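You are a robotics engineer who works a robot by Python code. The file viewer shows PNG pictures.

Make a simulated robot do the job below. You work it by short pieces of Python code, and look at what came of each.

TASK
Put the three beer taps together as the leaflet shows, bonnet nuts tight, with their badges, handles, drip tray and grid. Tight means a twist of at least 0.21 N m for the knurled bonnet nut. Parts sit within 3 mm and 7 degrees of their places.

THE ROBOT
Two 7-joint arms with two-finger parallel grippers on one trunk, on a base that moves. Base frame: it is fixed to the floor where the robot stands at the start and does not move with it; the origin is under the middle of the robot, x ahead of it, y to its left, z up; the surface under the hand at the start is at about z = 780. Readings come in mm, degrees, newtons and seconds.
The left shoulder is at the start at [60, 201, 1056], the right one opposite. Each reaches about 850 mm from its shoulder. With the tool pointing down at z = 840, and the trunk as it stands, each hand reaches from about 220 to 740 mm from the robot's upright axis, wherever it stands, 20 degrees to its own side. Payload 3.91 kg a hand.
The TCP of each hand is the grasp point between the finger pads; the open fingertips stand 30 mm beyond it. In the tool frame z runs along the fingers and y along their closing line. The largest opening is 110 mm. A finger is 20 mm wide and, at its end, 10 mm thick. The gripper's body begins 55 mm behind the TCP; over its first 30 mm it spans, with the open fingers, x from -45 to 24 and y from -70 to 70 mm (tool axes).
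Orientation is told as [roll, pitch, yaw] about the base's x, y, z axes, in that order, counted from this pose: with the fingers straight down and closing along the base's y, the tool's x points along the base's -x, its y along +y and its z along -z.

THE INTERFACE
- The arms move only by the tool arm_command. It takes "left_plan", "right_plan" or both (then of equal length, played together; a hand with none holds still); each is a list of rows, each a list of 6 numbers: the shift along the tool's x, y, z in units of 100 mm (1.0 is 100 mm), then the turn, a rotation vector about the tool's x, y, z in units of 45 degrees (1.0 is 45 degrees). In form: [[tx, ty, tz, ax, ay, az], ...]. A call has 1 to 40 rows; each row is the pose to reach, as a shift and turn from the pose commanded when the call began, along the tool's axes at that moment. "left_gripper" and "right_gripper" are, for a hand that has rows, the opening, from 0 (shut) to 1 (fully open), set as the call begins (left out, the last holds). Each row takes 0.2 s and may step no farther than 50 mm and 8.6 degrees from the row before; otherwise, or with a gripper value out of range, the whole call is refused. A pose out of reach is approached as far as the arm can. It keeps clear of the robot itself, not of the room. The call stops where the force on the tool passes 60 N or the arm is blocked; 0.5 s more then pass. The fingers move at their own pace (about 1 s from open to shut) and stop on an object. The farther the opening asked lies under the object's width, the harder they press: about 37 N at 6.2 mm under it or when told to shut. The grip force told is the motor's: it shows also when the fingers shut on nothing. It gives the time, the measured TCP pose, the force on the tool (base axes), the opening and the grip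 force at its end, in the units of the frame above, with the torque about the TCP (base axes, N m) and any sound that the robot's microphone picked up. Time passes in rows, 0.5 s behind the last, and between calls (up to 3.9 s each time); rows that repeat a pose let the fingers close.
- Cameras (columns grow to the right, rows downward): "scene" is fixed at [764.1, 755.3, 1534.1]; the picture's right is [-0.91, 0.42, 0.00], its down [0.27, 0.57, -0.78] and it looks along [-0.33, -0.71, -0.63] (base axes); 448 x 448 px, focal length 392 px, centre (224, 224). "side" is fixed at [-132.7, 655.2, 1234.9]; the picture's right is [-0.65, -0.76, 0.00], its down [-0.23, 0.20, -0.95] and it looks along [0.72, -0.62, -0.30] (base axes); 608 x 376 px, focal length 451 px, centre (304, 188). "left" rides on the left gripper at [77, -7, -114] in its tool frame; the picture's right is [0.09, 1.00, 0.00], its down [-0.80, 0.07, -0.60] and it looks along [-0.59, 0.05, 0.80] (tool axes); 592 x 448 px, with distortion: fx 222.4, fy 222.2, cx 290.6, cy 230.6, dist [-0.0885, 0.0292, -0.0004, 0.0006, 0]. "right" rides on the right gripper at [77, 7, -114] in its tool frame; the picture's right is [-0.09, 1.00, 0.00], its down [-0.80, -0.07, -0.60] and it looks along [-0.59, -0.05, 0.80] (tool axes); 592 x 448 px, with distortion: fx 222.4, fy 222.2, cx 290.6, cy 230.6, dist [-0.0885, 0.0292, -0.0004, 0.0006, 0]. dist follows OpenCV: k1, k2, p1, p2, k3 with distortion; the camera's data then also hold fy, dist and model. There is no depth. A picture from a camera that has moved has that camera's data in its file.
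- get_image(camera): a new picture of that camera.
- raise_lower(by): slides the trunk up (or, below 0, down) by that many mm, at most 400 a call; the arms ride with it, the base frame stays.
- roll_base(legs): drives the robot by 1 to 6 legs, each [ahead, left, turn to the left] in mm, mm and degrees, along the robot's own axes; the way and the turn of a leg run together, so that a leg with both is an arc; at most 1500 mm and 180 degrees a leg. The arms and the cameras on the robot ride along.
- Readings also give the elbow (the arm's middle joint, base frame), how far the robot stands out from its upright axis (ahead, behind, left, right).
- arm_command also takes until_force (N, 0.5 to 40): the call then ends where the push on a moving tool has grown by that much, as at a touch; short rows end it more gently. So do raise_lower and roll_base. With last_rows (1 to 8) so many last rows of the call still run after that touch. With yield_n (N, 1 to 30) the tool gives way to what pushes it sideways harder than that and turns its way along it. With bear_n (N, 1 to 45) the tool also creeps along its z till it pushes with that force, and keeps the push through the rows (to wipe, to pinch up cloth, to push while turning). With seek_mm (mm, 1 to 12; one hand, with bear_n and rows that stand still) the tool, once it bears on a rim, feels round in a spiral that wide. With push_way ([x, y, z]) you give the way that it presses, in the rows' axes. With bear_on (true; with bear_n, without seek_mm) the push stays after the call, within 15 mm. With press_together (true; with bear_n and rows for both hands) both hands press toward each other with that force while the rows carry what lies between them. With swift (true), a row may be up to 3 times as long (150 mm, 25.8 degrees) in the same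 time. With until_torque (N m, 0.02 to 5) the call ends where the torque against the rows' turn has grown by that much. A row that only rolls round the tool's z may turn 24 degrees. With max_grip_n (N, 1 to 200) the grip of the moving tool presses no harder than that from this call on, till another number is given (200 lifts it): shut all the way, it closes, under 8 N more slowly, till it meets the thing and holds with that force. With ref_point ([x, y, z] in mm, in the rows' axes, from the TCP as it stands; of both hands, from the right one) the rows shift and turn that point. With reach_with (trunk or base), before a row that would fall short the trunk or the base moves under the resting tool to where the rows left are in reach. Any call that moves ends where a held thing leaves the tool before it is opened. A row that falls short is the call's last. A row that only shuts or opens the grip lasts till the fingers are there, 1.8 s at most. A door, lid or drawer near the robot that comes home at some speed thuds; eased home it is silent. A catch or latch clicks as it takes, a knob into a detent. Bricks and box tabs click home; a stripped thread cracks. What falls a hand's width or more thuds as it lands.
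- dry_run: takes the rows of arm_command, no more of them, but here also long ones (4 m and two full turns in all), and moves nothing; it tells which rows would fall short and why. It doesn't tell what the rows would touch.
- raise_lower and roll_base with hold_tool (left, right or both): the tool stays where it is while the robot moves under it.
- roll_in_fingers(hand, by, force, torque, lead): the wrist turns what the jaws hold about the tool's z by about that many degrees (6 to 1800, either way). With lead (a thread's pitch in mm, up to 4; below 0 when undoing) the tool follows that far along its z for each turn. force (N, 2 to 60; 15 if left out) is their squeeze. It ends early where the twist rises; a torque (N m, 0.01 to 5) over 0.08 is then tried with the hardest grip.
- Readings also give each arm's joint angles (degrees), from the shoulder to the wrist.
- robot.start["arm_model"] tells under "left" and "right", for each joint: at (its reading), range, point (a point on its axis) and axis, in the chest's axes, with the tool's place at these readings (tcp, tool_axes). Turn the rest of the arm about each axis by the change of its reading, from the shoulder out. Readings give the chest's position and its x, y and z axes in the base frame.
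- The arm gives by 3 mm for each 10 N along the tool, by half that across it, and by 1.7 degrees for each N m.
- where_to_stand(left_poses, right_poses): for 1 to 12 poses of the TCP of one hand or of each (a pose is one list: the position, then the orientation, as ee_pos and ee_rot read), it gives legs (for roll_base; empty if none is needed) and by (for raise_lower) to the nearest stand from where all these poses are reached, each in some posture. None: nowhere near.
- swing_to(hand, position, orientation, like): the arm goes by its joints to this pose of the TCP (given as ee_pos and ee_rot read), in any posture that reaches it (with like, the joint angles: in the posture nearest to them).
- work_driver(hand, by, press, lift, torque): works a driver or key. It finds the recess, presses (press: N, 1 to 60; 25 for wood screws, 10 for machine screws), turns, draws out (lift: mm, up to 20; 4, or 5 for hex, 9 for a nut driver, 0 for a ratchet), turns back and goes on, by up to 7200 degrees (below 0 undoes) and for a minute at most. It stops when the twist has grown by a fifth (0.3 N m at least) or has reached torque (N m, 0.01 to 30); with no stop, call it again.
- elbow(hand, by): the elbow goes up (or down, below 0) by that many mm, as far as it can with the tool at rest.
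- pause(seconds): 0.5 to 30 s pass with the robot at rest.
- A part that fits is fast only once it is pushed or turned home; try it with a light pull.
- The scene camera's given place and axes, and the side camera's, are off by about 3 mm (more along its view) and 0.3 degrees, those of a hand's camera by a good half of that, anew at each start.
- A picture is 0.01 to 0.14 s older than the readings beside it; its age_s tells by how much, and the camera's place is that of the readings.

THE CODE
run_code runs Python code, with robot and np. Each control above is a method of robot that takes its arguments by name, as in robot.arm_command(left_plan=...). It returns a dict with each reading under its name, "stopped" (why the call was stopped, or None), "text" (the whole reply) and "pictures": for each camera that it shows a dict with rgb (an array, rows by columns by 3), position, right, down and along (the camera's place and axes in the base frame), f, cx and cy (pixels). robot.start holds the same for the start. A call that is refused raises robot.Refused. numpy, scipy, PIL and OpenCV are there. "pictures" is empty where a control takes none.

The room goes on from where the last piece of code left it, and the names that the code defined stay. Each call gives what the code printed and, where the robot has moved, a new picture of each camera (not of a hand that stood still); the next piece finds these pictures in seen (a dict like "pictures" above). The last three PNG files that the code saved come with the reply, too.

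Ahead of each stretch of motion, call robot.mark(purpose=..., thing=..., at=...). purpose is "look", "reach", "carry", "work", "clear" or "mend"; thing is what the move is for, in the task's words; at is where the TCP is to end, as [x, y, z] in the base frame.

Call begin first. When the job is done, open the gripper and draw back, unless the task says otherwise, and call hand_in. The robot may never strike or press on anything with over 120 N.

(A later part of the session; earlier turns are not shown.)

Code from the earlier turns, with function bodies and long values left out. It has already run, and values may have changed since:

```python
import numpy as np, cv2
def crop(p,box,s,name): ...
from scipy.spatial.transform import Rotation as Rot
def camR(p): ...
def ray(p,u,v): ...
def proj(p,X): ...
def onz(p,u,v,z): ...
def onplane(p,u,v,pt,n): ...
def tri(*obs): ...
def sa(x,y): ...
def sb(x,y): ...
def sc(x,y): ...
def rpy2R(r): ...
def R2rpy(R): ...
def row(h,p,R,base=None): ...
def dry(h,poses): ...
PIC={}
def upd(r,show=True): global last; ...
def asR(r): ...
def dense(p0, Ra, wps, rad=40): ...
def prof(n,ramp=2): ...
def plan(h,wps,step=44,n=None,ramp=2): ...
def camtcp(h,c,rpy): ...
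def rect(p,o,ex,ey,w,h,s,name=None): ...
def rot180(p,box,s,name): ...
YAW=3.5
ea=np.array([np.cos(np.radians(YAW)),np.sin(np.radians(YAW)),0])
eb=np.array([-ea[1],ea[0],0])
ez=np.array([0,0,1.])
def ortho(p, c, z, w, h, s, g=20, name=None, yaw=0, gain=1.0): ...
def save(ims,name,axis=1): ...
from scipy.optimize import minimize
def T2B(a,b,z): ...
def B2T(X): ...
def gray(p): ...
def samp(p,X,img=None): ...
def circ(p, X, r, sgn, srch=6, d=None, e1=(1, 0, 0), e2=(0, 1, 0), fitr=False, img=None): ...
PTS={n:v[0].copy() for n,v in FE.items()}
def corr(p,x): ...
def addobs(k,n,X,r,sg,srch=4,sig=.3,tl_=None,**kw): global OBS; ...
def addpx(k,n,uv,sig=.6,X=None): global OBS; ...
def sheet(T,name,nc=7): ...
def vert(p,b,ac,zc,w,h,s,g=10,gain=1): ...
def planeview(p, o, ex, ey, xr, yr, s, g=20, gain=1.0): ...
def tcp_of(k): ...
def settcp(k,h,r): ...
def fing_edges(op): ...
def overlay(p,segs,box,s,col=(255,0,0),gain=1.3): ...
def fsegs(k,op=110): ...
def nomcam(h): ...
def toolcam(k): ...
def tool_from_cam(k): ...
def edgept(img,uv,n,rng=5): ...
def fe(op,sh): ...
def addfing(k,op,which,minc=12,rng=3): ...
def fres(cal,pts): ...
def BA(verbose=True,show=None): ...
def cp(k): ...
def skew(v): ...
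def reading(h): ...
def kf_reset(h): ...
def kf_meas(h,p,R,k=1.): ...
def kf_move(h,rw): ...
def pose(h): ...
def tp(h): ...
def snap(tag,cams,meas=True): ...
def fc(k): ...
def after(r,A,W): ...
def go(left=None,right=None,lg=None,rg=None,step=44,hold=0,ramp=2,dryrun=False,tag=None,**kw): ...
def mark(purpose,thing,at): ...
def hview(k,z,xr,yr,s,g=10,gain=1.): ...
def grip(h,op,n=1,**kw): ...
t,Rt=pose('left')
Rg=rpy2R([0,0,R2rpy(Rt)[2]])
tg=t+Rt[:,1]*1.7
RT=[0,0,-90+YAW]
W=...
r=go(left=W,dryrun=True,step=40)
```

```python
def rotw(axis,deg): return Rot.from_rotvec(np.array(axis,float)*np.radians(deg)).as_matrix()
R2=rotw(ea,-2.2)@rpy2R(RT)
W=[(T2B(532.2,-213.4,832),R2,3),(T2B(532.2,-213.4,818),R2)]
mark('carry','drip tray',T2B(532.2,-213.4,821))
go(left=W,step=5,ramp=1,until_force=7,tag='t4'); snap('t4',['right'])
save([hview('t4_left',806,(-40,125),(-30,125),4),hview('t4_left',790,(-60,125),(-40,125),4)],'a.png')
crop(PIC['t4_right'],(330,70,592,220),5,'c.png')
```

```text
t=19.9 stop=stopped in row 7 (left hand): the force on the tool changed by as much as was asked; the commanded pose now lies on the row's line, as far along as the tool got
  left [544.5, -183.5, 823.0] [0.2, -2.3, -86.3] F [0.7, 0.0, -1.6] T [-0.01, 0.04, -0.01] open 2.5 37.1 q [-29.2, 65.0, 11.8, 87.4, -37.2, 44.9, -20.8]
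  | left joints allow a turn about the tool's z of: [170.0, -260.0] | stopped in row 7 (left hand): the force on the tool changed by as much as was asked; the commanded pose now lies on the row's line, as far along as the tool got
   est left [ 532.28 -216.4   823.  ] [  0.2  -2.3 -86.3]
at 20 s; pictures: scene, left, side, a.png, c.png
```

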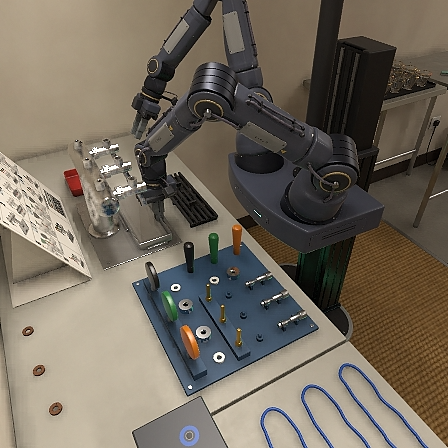

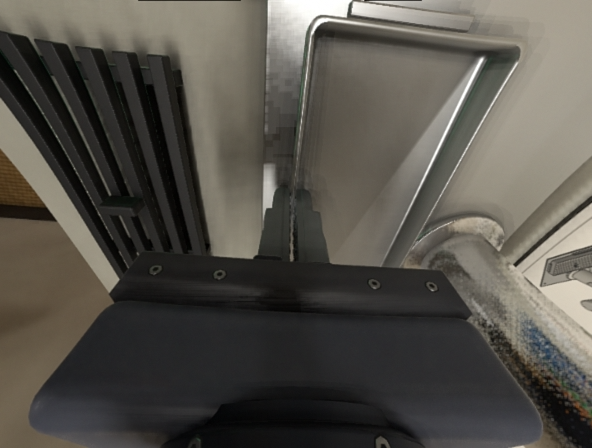

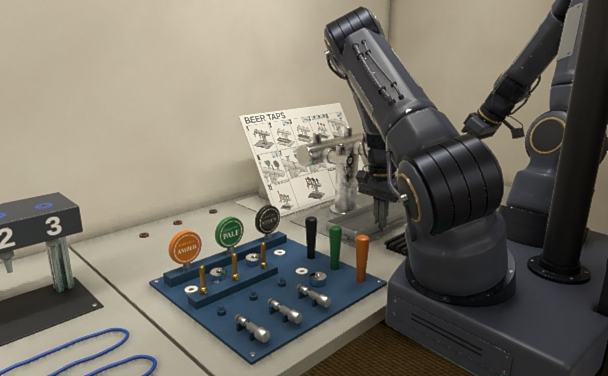

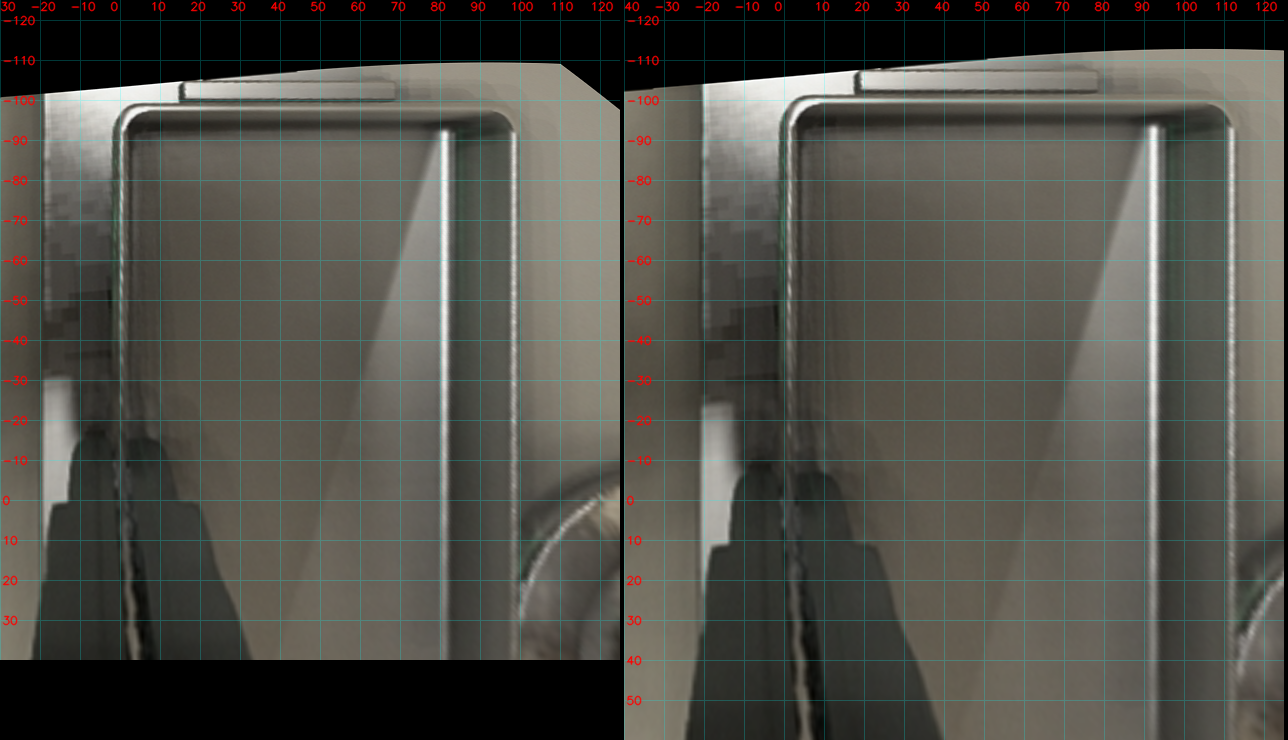

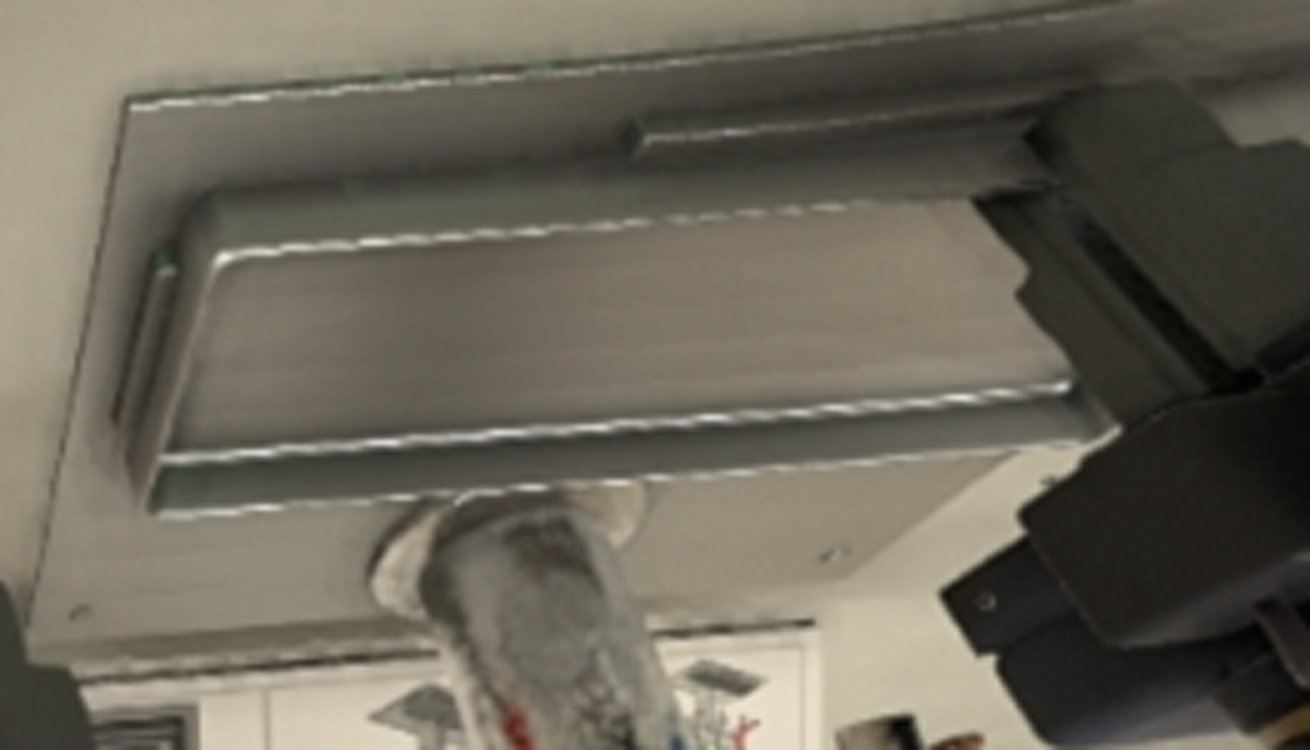

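```python
def enh(im,lo=None,hi=None):
    f=im.astype(float); lo=np.percentile(f,1) if lo is None else lo; hi=np.percentile(f,99) if hi is None else hi
    return np.clip((f-lo)/(hi-lo)*255,0,255).astype(np.uint8)
def zoom(k,box,s,lo=None,hi=None):
    p=PIC[k] if isinstance(k,str) else k; x0,y0,x1,y1=box
    return enh(cv2.resize(np.ascontiguousarray(p['rgb'][y0:y1,x0:x1]),None,fx=s,fy=s,interpolation=cv2.INTER_CUBIC),lo,hi)
save([zoom(k,(345,80,500,135),8,30,130) for k in('t1_right','t3_right','t4_right')],'a.png',0)
snap('t4',['scene','side'])
save([zoom('t4_scene',(110,205,190,265),8),zoom('t4_side',(315,200,395,260),8)],'b.png')
```

```text
at 20 s; pictures: a.png, b.png
```

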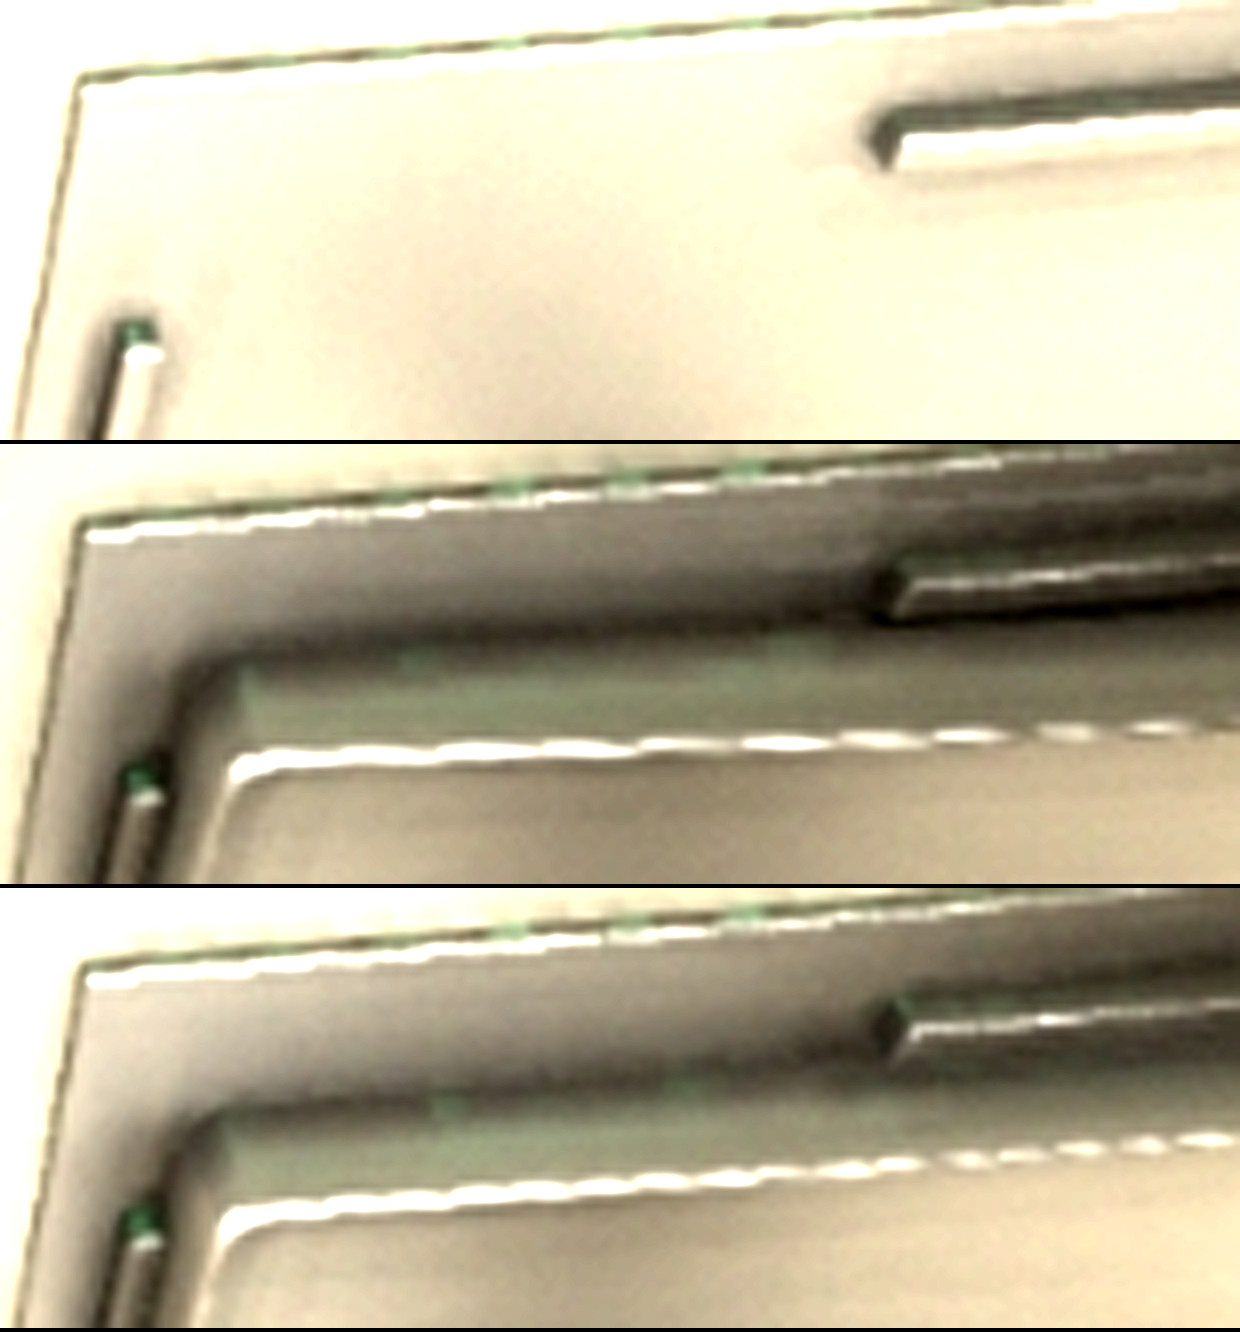

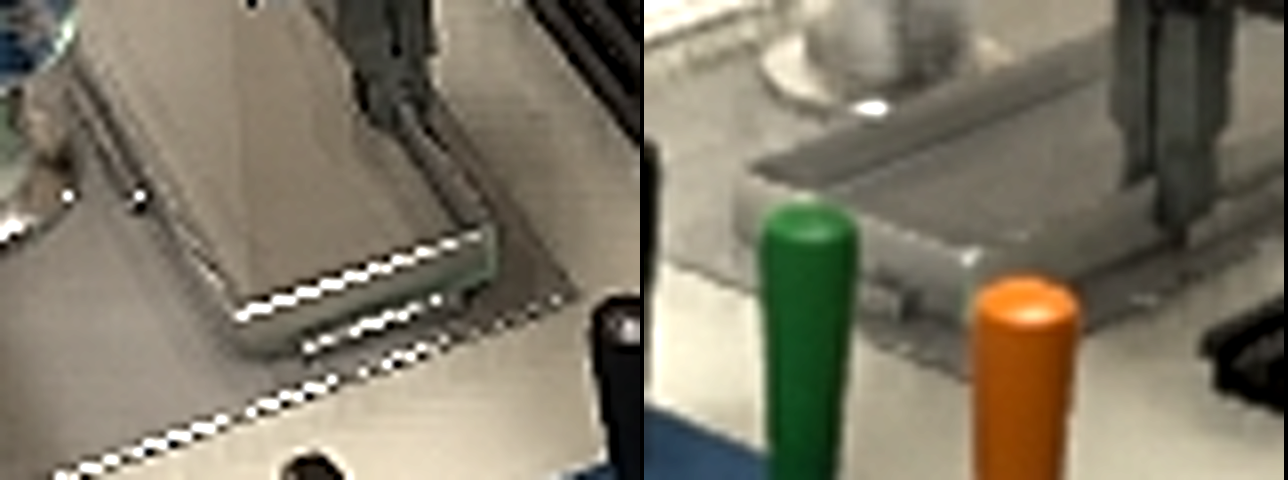

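```python
save([ortho(q,(420,-215),812,170,110,3.9,g=10,yaw=YAW,gain=2) for q in(fc('t3_left'),fc('t4_left'))]+[],'a.png')
save([ortho(q,(420,-284),812,320,110,4,g=10,yaw=YAW,gain=2) for q in(cp('b1_right'),cp('s_right'))],'b.png',0)
def front(p,a,bc,zc,w,h,s,g=10,gain=1.):
    # vertical plane a=const seen from the robot; labels: -b to the right, -z downward
    return planeview(p,T2B(a,0,0),-eb,-ez,(-bc-w/2,-bc+w/2),(-zc-h/2,-zc+h/2),s,g,gain)
save([front(q,647,158,840,300,110,4.2) for q in(cp('s_side'),cp('s_left'))],'c.png',0)
```

```text
at 20 s; pictures: a.png, b.png, c.png
```

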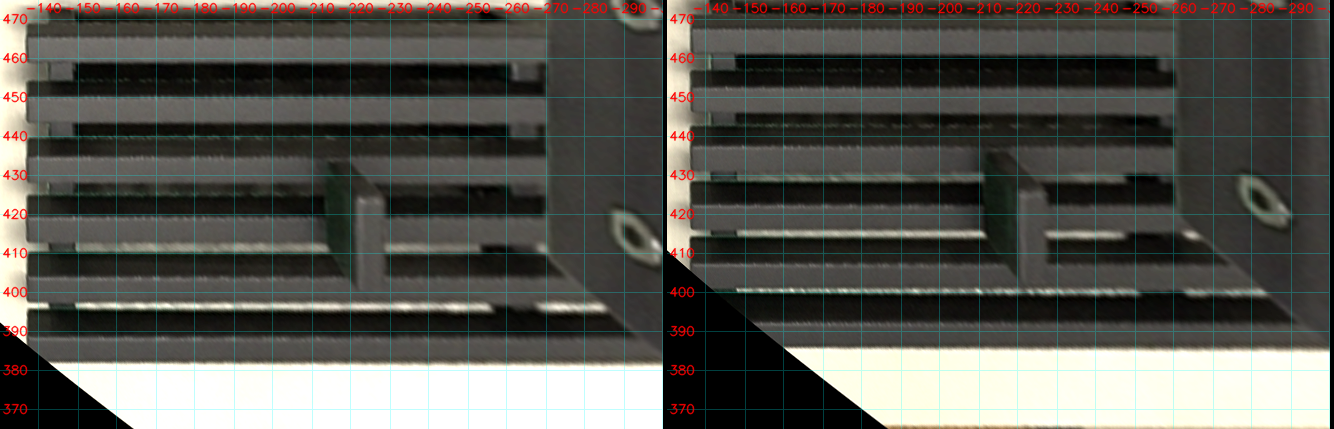

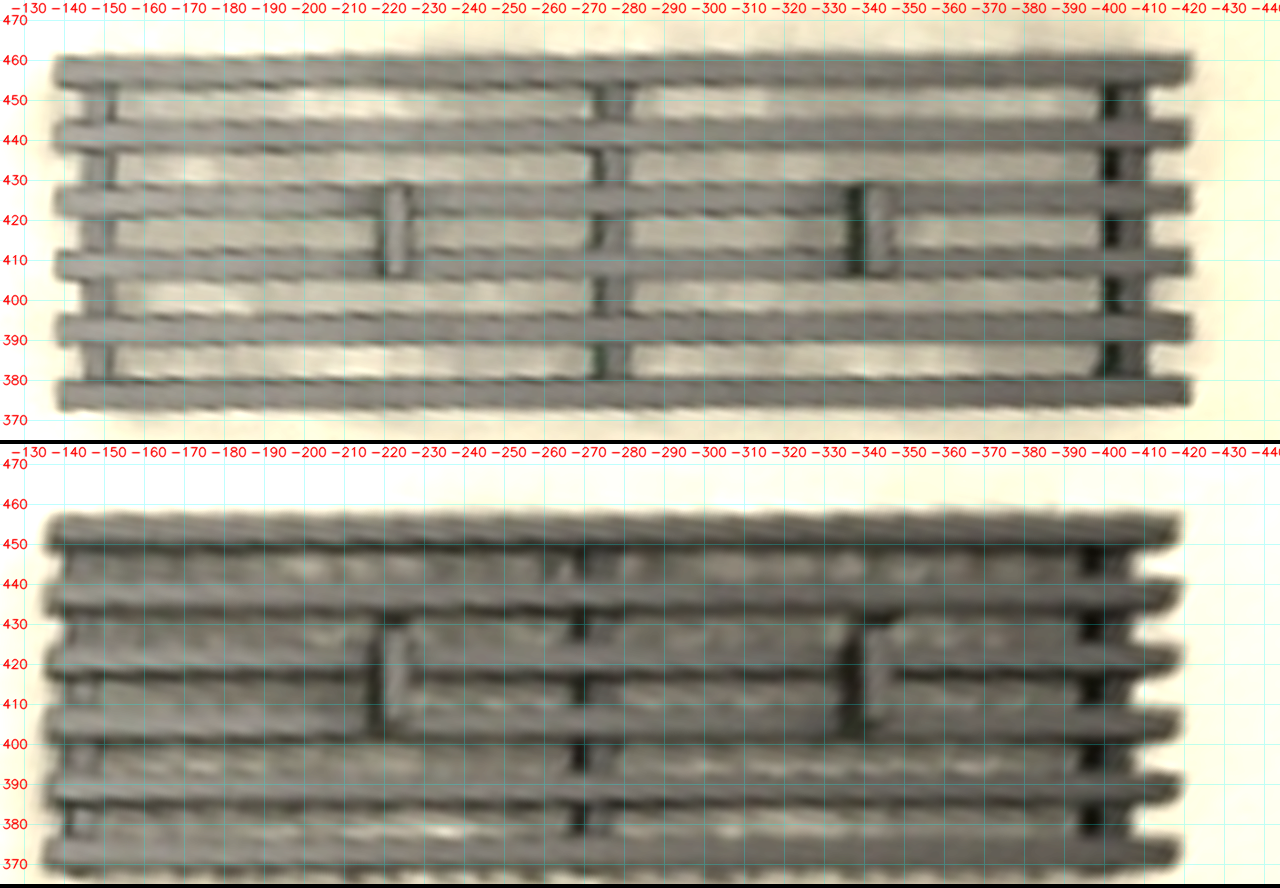

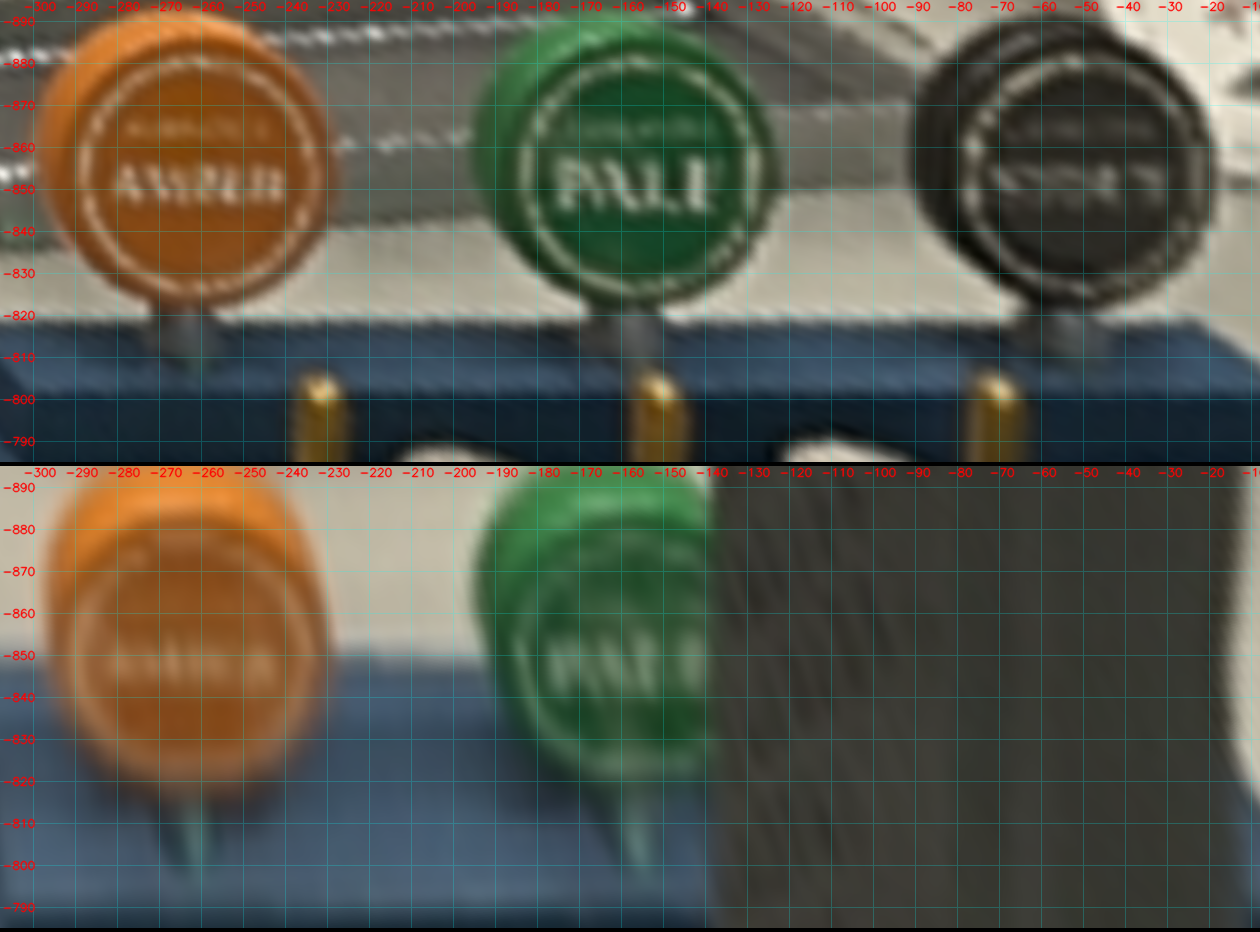

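```python
def RP(pitch=0,yaw=0,roll=0): return rotw(ez,YAW+yaw)@rpy2R([roll,pitch,0])
def tip2tcp(p,R,d=30): return np.array(p,float)-R[:,2]*d
for pit in(-20,-25,-30):
    R=RP(pit); t=tip2tcp(T2B(416,-342,809.5),R)
    print(pit,t); go(right=[(t+[20,0,70],R),(t,R)],dryrun=True)
def wts(**k): print(robot.where_to_stand(**{h+'_poses':[[float(x) for x in list(p)+list(R2rpy(R))] for p,R in v] for h,v in k.items()})['text'].replace('\n',' '))
wts(right=[(T2B(375,146,830),RP()),(T2B(552,146,870),RP()),(T2B(602,133,826),RP()),(T2B(540,24,890),RP()),(T2B(652,50,877),RP()),(T2B(690,-386,1120),RP()),(T2B(610,-386,1180),RP())])
wts(left=[(T2B(375,217,830),RP()),(T2B(375,290,830),RP()),(T2B(552,217,870),RP()),(T2B(400,24,890),RP()),(T2B(470,24,890),RP()),(T2B(652,158,877),RP()),(T2B(610,-146,1180),RP()),(T2B(690,-146,1120),RP())])
wts(left=[(T2B(610,-266,1180),RP())])
wts(left=[(T2B(690,-266,1120),RP())])
wts(left=[(T2B(690,-266,1120),RP(-20))])
wts(right=[(T2B(375,217,830),RP()),(T2B(552,217,870),RP()),(T2B(600,222,826),RP()),(T2B(470,24,890),RP()),(T2B(690,-266,1120),RP())])
wts(right=[(T2B(652,158,877),RP(-15))])
```

```text
-20 [ 425.86 -316.59  837.69]
8 rows: every row is in reach
-25 [ 423.45 -316.74  836.69]
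8 rows: every row is in reach
-30 [ 421.13 -316.88  835.48]
8 rows: right hand would fall short: row 6, 7, 8 (row 6: joint 4 at its end (1 is at the shoulder); short by 5.0 mm and 0.0 degrees; the last pose is in reach with the trunk moved by -150.0 mm; with reach_with the robot looks for a place from which the rows are in reach)
legs: [[0.0, -75.0, 0.0], [0.0, 0.0, 90.0]] by: 0.0
legs: [[0.0, -225.0, 0.0], [0.0, 0.0, -15.0]] by: 0.0
legs: [[0.0, -225.0, 0.0], [0.0, 0.0, -15.0]] by: 0.0
legs: [[0.0, -75.0, 0.0], [0.0, 0.0, -30.0]] by: 0.0
legs: [[0.0, -150.0, 0.0], [0.0, 0.0, -15.0]] by: 0.0
legs: [[0.0, -75.0, 0.0], [0.0, 0.0, 90.0]] by: 0.0
legs: [[-75.0, 300.0, 0.0]] by: 0.0
at 20 s; pictures: scene, side
```

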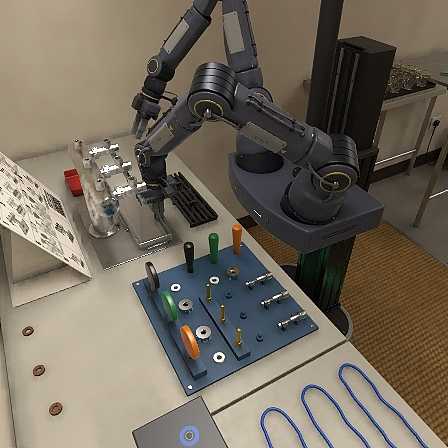

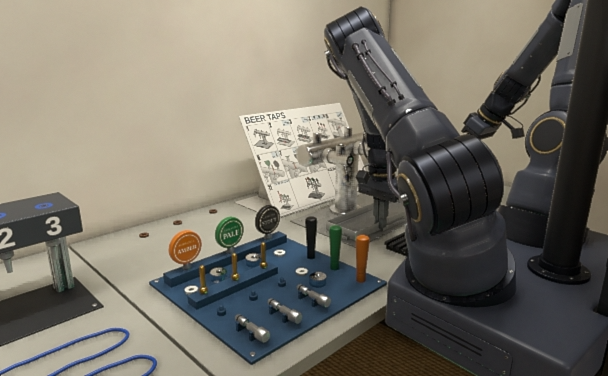

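```python
def go(left=None,right=None,lg=None,rg=None,step=44,hold=0,ramp=2,pre=0,dryrun=False,tag=None,delay={},**kw):
    W={h:w for h,w in(('left',left),('right',right)) if w is not None}
    stp=step if isinstance(step,dict) else {h:step for h in W}
    n=max(len(plan(h,w,stp[h],ramp=ramp))+delay.get(h,0) for h,w in W.items())
    A={h+'_plan':[[0.]*6]*(pre+delay.get(h,0))+plan(h,w,stp[h],n-delay.get(h,0),ramp) for h,w in W.items()}
    for k in A: A[k]=[[float(x) for x in r] for r in A[k]+[A[k][-1]]*hold]
    if dryrun:
        r=robot.dry_run(**A); print(n,'rows:',r['text']); return r
    if lg is not None: A['left_gripper']=lg/110
    if rg is not None: A['right_gripper']=rg/110
    r=upd(robot.arm_command(**A,**kw),show=list(W)); after(r,A,W)
    if tag: snap(tag,list(W))
    return r
def safe(purpose,thing,**k):
    kk={a:b for a,b in k.items() if a in('left','right','step','hold','ramp','pre','delay')}
    r=go(dryrun=True,**kk)
    if 'every row is in reach' not in r['text']: raise RuntimeError('not in reach')
    h=k.pop('main',None) or ('right' if k.get('right') is not None else 'left')
    mark(purpose,thing,k[h][-1][0]); return go(**k)
RG=RP(-24); tG=tip2tcp(T2B(416,-342,809.3),RG)
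RB=RP(-20); cG=T2B(652,157,854)
def badge_tcp(c): return np.array(c)-RB[:,2]*18
Lw=[(T2B(530,-214,868),R2,20),(T2B(490,-170,945),RP(0,-75),50),(T2B(520,60,975),RP(-12,-25),60),(badge_tcp(cG)-RB[:,2]*60,RB)]
Rw=[(tG+[20,-40,90],RG),(tG+[3,0,42],RG)]
safe('reach','grid and green badge',left=Lw,right=Rw,lg=86,pre=2,delay={'right':4},tag='g1');
```

```text
16 rows: every row is in reach
t=25.4 stop=None
  left [615.2, 194.5, 928.4] [-0.3, -19.9, 3.2] F [-0.5, -0.1, 0.0] T [-0.01, 0.0, 0.01] open 85.8 0.0 q [-5.4, 26.1, -13.9, 109.8, -28.3, 24.5, 17.3]
  right [425.8, -315.7, 878.0] [0.0, -23.7, 3.2] F [0.9, -0.7, 0.1] T [0.0, -0.01, -0.01] open 30.0 0.0 q [5.6, 14.6, -8.2, 150.7, -144.2, 15.8, 122.6]
  | left joints allow a turn about the tool's z of: [220.0, -230.0] | right joints allow a turn about the tool's z of: [100.0, -310.0]
   innov [ 0.63 -0.38  1.1  -0.29  0.08 -0.4 ]
   est left [626.04 156.72 927.7 ] [ -0.02 -19.99   3.37]
   innov [-1.12  1.01 -0.71 -0.02  0.3  -0.3 ]
   est right [ 406.59 -341.93  878.6 ] [ -0.01 -23.93   3.45]
at 25 s; pictures: scene, right, left, side
```

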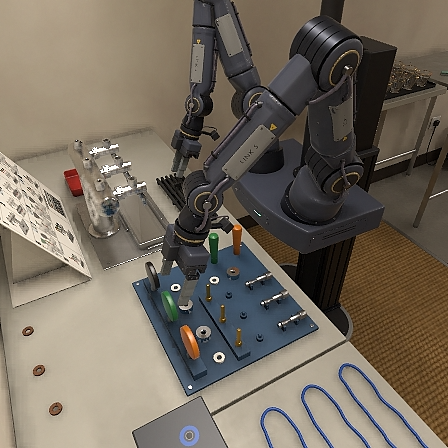

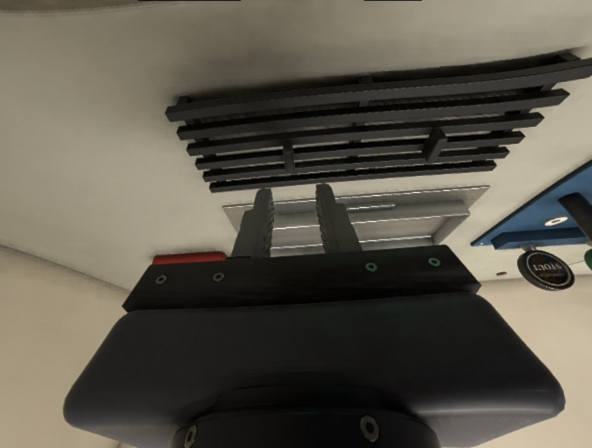

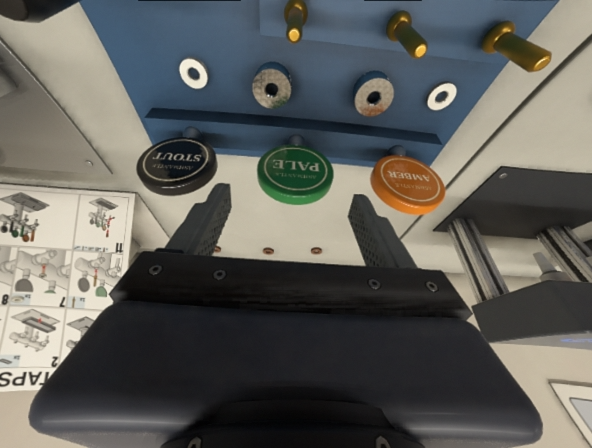

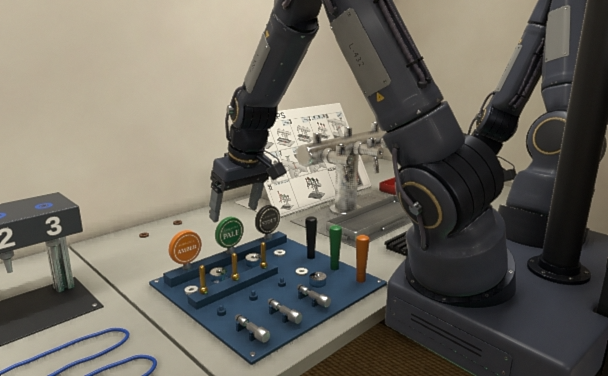

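```python
T=[]
for n in('w1','w2'): addobs('g1_left',n,PTS[n],12.5,1,tl_=T)
for n in('n1','n2'): addobs('g1_left',n,PTS[n],5.5,-1,tl_=T)
addobs('g1_right','w2',PTS['w2'],12.5,1,tl_=T,sig=.5,srch=6)
for n in('w1','w3'): addobs('t1_left',n,PTS[n],12.5,1,tl_=T) if n=='w3' else None
addobs('t1_left','n1',PTS['n1'],5.5,-1,tl_=T,sig=.6)
print(addfing('t1_left',36.3,range(8),minc=10),addfing('t1_right',30,range(8),minc=10),addfing('g1_left',85.8,range(8),minc=10))
sheet(T,'c.png')
BA(show=('g1_left','g1_right','t1_left'))
save([ortho(fc('g1_right'),(417,-282),z,310,105,4.2,g=10,yaw=YAW,gain=2.2) for z in(803,817)],'a.png',0)
save([front(fc('g1_left'),647,157,845,300,100,4.4)],'b.png',0)
```

```text
40 33 40
g1_left w1(0.0,-0.0) w2(0.0,-0.1) n1(-0.1,0.0) n2(0.1,0.0) [ 0.01 -0.13  0.11 -0.01  0.   -0.  ]
g1_right w2(-0.2,0.0) [-0.15  0.02  0.19  0.01  0.1  -0.01]
t1_left w3(0.1,0.0) n1(-0.8,-0.1) [-0.45  0.   -0.4  -0.04  0.05  0.06]
left [-0.17 -2.63  1.51  0.43  0.06 -0.01] [0.23 0.33 0.42 0.12 0.08 0.06]
right [-2.97  1.15 -0.33 -0.16 -0.16 -0.11] [0.18 0.3  0.4  0.1  0.06 0.06]
scene [-2.09  2.91  2.55  0.09  0.06 -0.34] [2.28 2.55 1.79 0.15 0.13 0.13]
side [-0.92 -0.19  2.8   0.06 -0.22 -0.01] [1.96 2.21 1.97 0.14 0.12 0.15]
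_sc [23.49 24.9  45.37] [1.04 0.5  0.89]
_sc2 [-65.2  -0.   -0. ] [0.96 1.   1.  ]
_sh [55.73 65.01  9.69] [0.12 0.15 0.1 ]
bL [ 691.65 -145.97 1019.8 ] [1.06 1.03 1.55]
bM [ 691.74 -266.3  1019.95] [1.39 0.57 2.  ]
bR [ 691.71 -386.83 1018.96] [1.85 2.06 2.64]
kL [ 611.5  -145.86 1001.21] [0.51 0.49 0.79]
kM [ 610.11 -266.23 1001.96] [0.68 0.49 1.41]
kR [ 611.13 -385.89 1002.74] [1.06 1.92 3.19]
n1 [602.18 222.41 801.71] [0.63 0.47 0.79]
n2 [603.99 132.37 802.65] [0.68 0.46 0.98]
n3 [452.19  93.68 802.55] [0.67 0.55 1.04]
s1 [373.36 316.94 788.2 ] [0.74 0.62 0.95]
s2 [373.6    1.03 787.31] [0.67 0.56 0.93]
s3 [678.84 316.48 788.13] [0.88 0.67 1.11]
s4 [678.46   0.56 787.82] [0.78 0.69 1.11]
w1 [598.02 287.52 792.97] [0.69 0.58 0.83]
w2 [600.53  62.65 792.95] [0.66 0.48 0.78]
w3 [504.02  87.63 792.79] [0.63 0.51 0.79]
at 25 s; pictures: c.png, a.png, b.png
```

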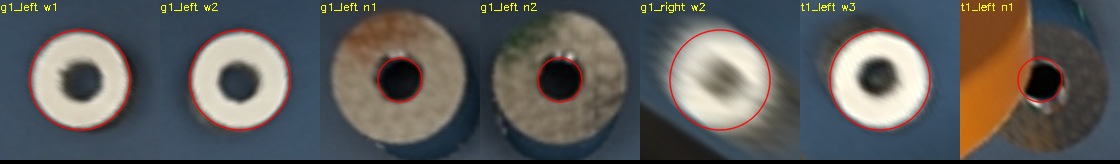

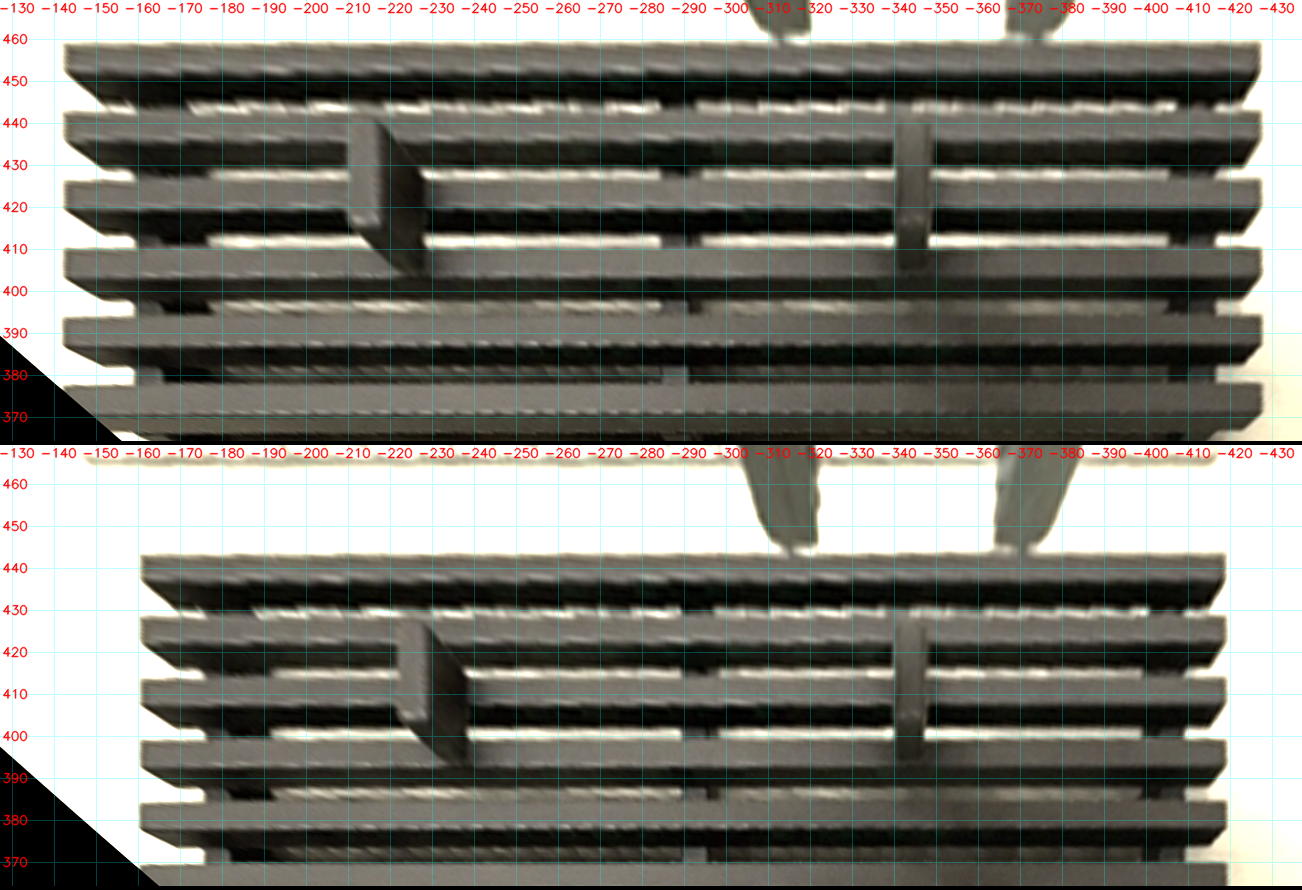

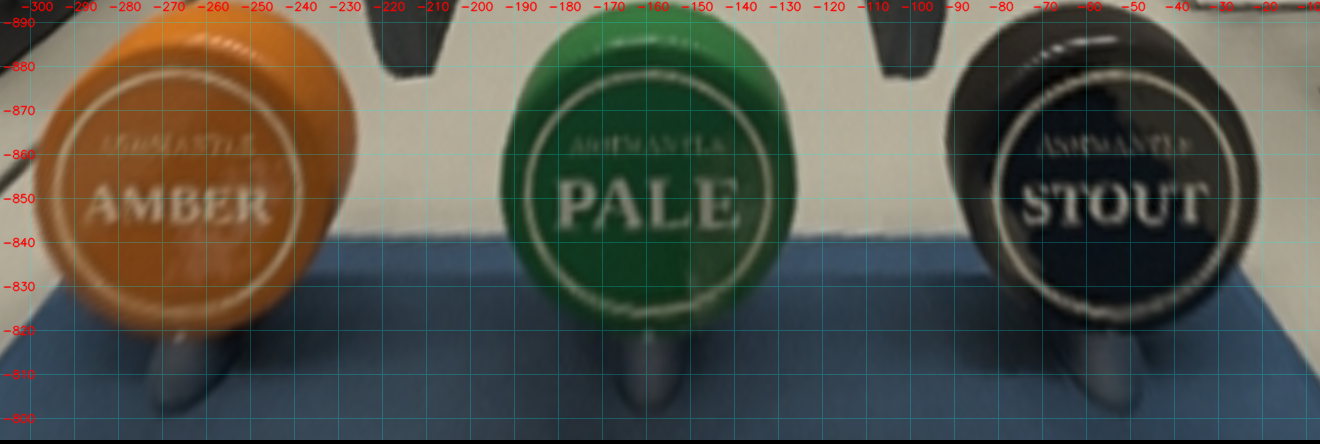

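```python
def ridge(p,X,r,e1,e2,srch=6,fitr=True):
    X=np.array(X,float); d=1.6*np.linalg.norm(X-p['position'])/p['f']
    t=np.linspace(0,2*np.pi,64,endpoint=False); U=np.outer(np.cos(t),e1)+np.outer(np.sin(t),e2)
    def sc_(v):
        rr=v[2] if len(v)>2 else r; c=X+v[0]*e1+v[1]*e2
        g=samp(p,c+rr*U)-.5*(samp(p,c+(rr-d)*U)+samp(p,c+(rr+d)*U)); return -np.mean(np.sign(g)*np.abs(g)**.7)
    G=np.arange(-srch,srch+.01,.75); b=min(((sc_((i,j)),i,j) for i in G for j in G))
    x0=np.array([b[1],b[2]]+([r] if fitr else []),float)
    o=minimize(sc_,x0,method='Nelder-Mead',options=dict(xatol=.02,fatol=1e-3,initial_simplex=np.vstack([x0,x0+.5*np.eye(len(x0))])))
    c=X+o.x[0]*e1+o.x[1]*e2; return c,proj(p,c)[0],-o.fun,(o.x[2] if fitr else r)
for n,b,ks in(('dO',265,('g1_left','s_side','s_left')),('dG',159,('g1_left','s_side','s_right')),('dB',53,('g1_left','s_side','g1_right','s_right'))):
    for k in ks:
        if k=='s_right' and n=='dG': continue
        c,uv,q,rr=ridge(cp(k),T2B(648,b,851),27.4,eb,ez); print(n,k,B2T(c),round(q,1),round(rr,2)); addpx(k,n,uv,.3,c)
BA(False,show=('g1_left','s_side','g1_right'))
for n in('dO','dG','dB'): print(n,B2T(PTS[n]))
save([planeview(fc(k),T2B(0,159.5,0),ea,-ez,(620,690),(-895,-780),6,10,1.5) for k in('t1_left','t2_left')]+[ortho(fc('t1_left'),(652,160),884,80,60,6,g=10,yaw=YAW)],'a.png')
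```

```text
dO g1_left [648.   266.46 850.  ] 10.8 27.6
dO s_side [648.   261.59 852.24] 12.0 27.02
dO s_left [648.   262.94 849.4 ] 5.6 26.88
dG g1_left [648.   158.58 849.83] 12.1 27.56
dG s_side [648.   156.33 852.33] 13.0 26.95
dB g1_left [648.    50.69 849.74] 15.7 27.57
dB s_side [648.    50.91 852.43] 11.3 26.68
dB g1_right [648.    56.74 853.31] 15.2 26.93
dB s_right [648.   54.6 848.9] 6.3 26.89
s_side s1(-0.1,-0.1) s2(0.0,0.0) s3(0.2,0.0) w1(-0.2,0.1) w2(-0.1,-0.1) w3(0.0,-0.0) dO(-0.1,-0.0) dG(0.1,0.0) dB(0.1,0.0) 
g1_left w1(0.0,-0.1) w2(0.0,-0.1) n1(-0.2,0.0) n2(0.1,0.0) dO(0.0,0.0) dG(0.0,0.0) dB(0.0,0.0) [ 0.03 -0.1   0.09 -0.01  0.   -0.  ]
g1_right w2(-0.3,0.2) dB(0.0,-0.1) [-0.13 -0.03  0.2  -0.    0.1   0.01]
dO [644.59 263.49 854.01]
dG [644.65 158.36 853.82]
dB [644.55  53.25 853.86]
at 25 s; pictures: a.png
```

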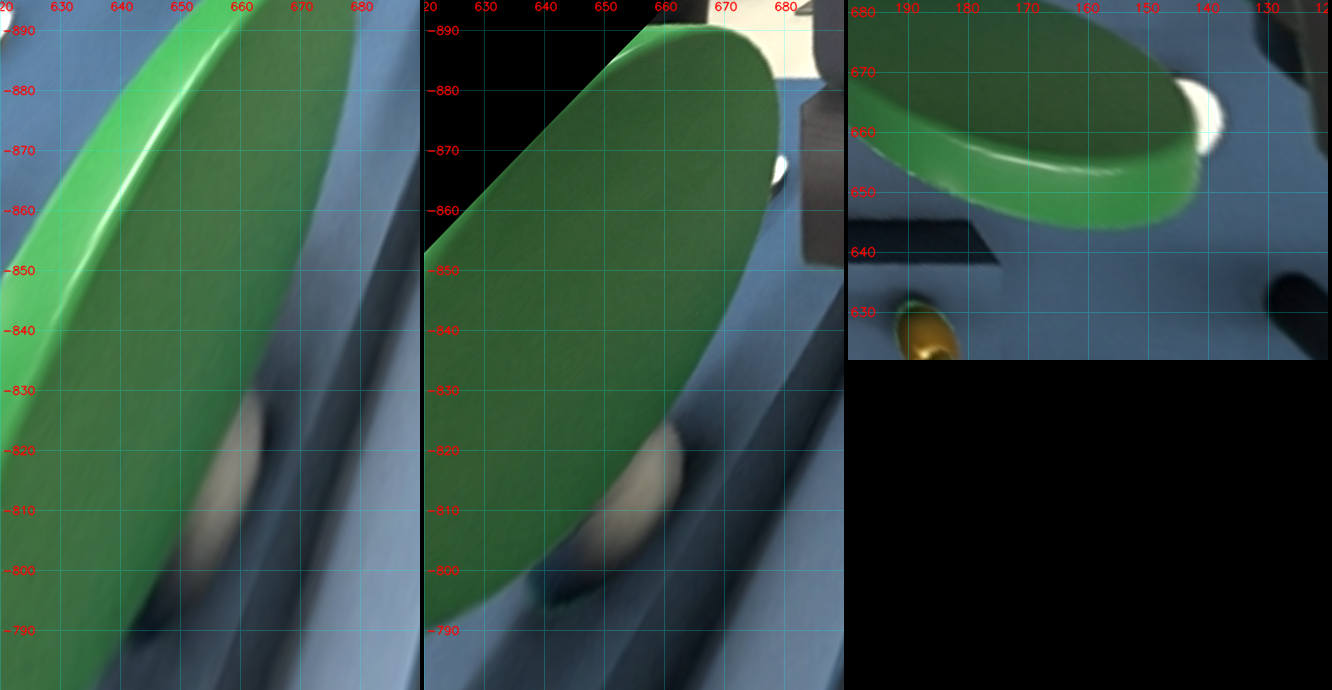

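```python
def grip2(n=1,tag=None,**ops):
    kw={k:ops.pop(k) for k in list(ops) if k not in('left','right')}
    A={}
    for h,op in ops.items(): A[h+'_plan']=[[0.]*6]*n; A[h+'_gripper']=op/110
    r=upd(robot.arm_command(**A,**kw),show=list(ops))
    if r.get('stopped'):
        for h in ops: kf_reset(h)
    if tag: snap(tag,list(ops))
    return r
tG=tip2tcp(T2B(419,-344.1,806.5),RG); cG=T2B(650.6,158.4,853.8)
safe('reach','grid and green badge',left=[(badge_tcp(cG),RB)],right=[(tG,RG)],step={'left':22,'right':16})
grip2(left=0,right=0,tag='g2');
```

```text
4 rows: every row is in reach
t=26.7 stop=None
  left [633.0, 199.7, 870.8] [-0.1, -19.9, 3.5] F [0.4, -1.0, -0.1] T [0.02, -0.03, 0.02] open 85.8 0.0 q [-2.8, 35.8, -15.3, 107.1, -28.7, 16.6, 18.0]
  right [428.0, -319.4, 832.4] [-0.1, -24.1, 3.4] F [0.1, 0.4, -0.2] T [-0.03, -0.01, 0.0] open 30.0 0.1 q [26.2, 29.3, 7.2, 150.0, -158.0, 30.6, 129.6]
  | left joints allow a turn about the tool's z of: [220.0, -240.0] | right joints allow a turn about the tool's z of: [130.0, -310.0]
   innov [-0.57  2.25  0.09 -0.1   0.09 -0.03]
   est left [644.3  158.92 870.7 ] [ -0.01 -19.98   3.52]
   innov [ 0.95 -0.78 -1.51 -0.09 -0.11 -0.14]
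   est right [ 407.01 -344.26  833.6 ] [ -0.04 -24.03   3.49]
t=28.3 stop=None
  left [633.4, 199.4, 871.2] [0.1, -19.8, 3.7] F [0.5, 0.2, 1.5] T [0.0, -0.02, 0.01] open 66.2 37.4 q [-3.2, 35.9, -15.6, 107.0, -28.8, 16.8, 18.2]
  right [428.4, -319.8, 832.2] [0.0, -24.2, 3.4] F [-0.4, -0.3, 1.8] T [0.03, -0.04, 0.0] open 7.2 36.7 q [26.5, 29.3, 7.4, 149.9, -158.3, 30.5, 129.7]
  | left joints allow a turn about the tool's z of: [220.0, -240.0] | right joints allow a turn about the tool's z of: [130.0, -300.0]
at 28 s; pictures: scene, right, left, side
```

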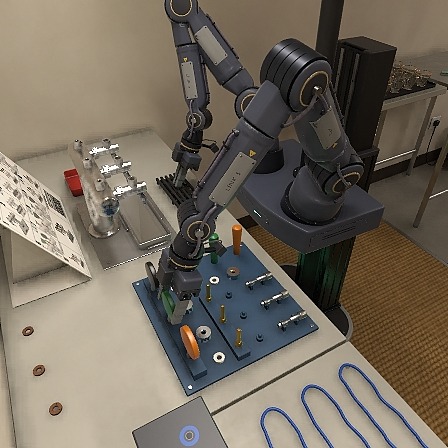

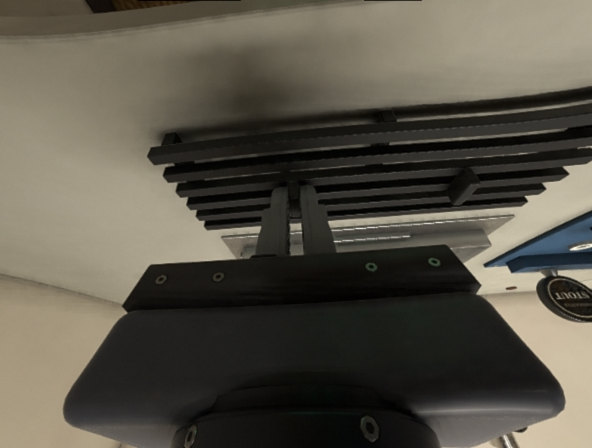

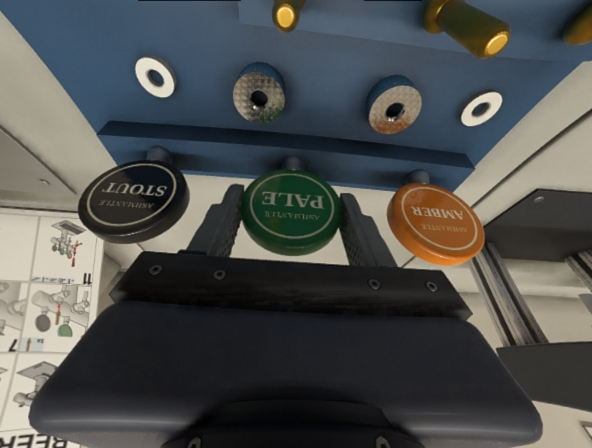

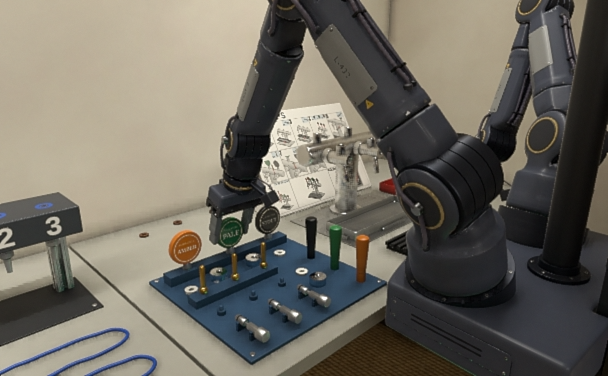

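```python
snap('g2',['scene','side'])
pl,Rl=pose('left'); pr,Rr=pose('right')
save([planeview(cp('g2_scene'),pl-45*Rl[:,0],Rl[:,1],Rl[:,2],(-120,120),(-200,40),2.5,gain=2.2),zoom('g2_scene',(150,230,240,330),6),zoom('t4_side',(345,150,405,230),7)],'a.png')
save([ortho(fc('g2_right'),(417,-282),800.5,310,105,4.2,g=10,yaw=YAW,gain=2.5),ortho(fc('g1_right'),(590,-266),807,320,130,4.1,g=10,yaw=YAW,gain=1.3)],'b.png',0)
```

```text
at 28 s; pictures: a.png, b.png
```

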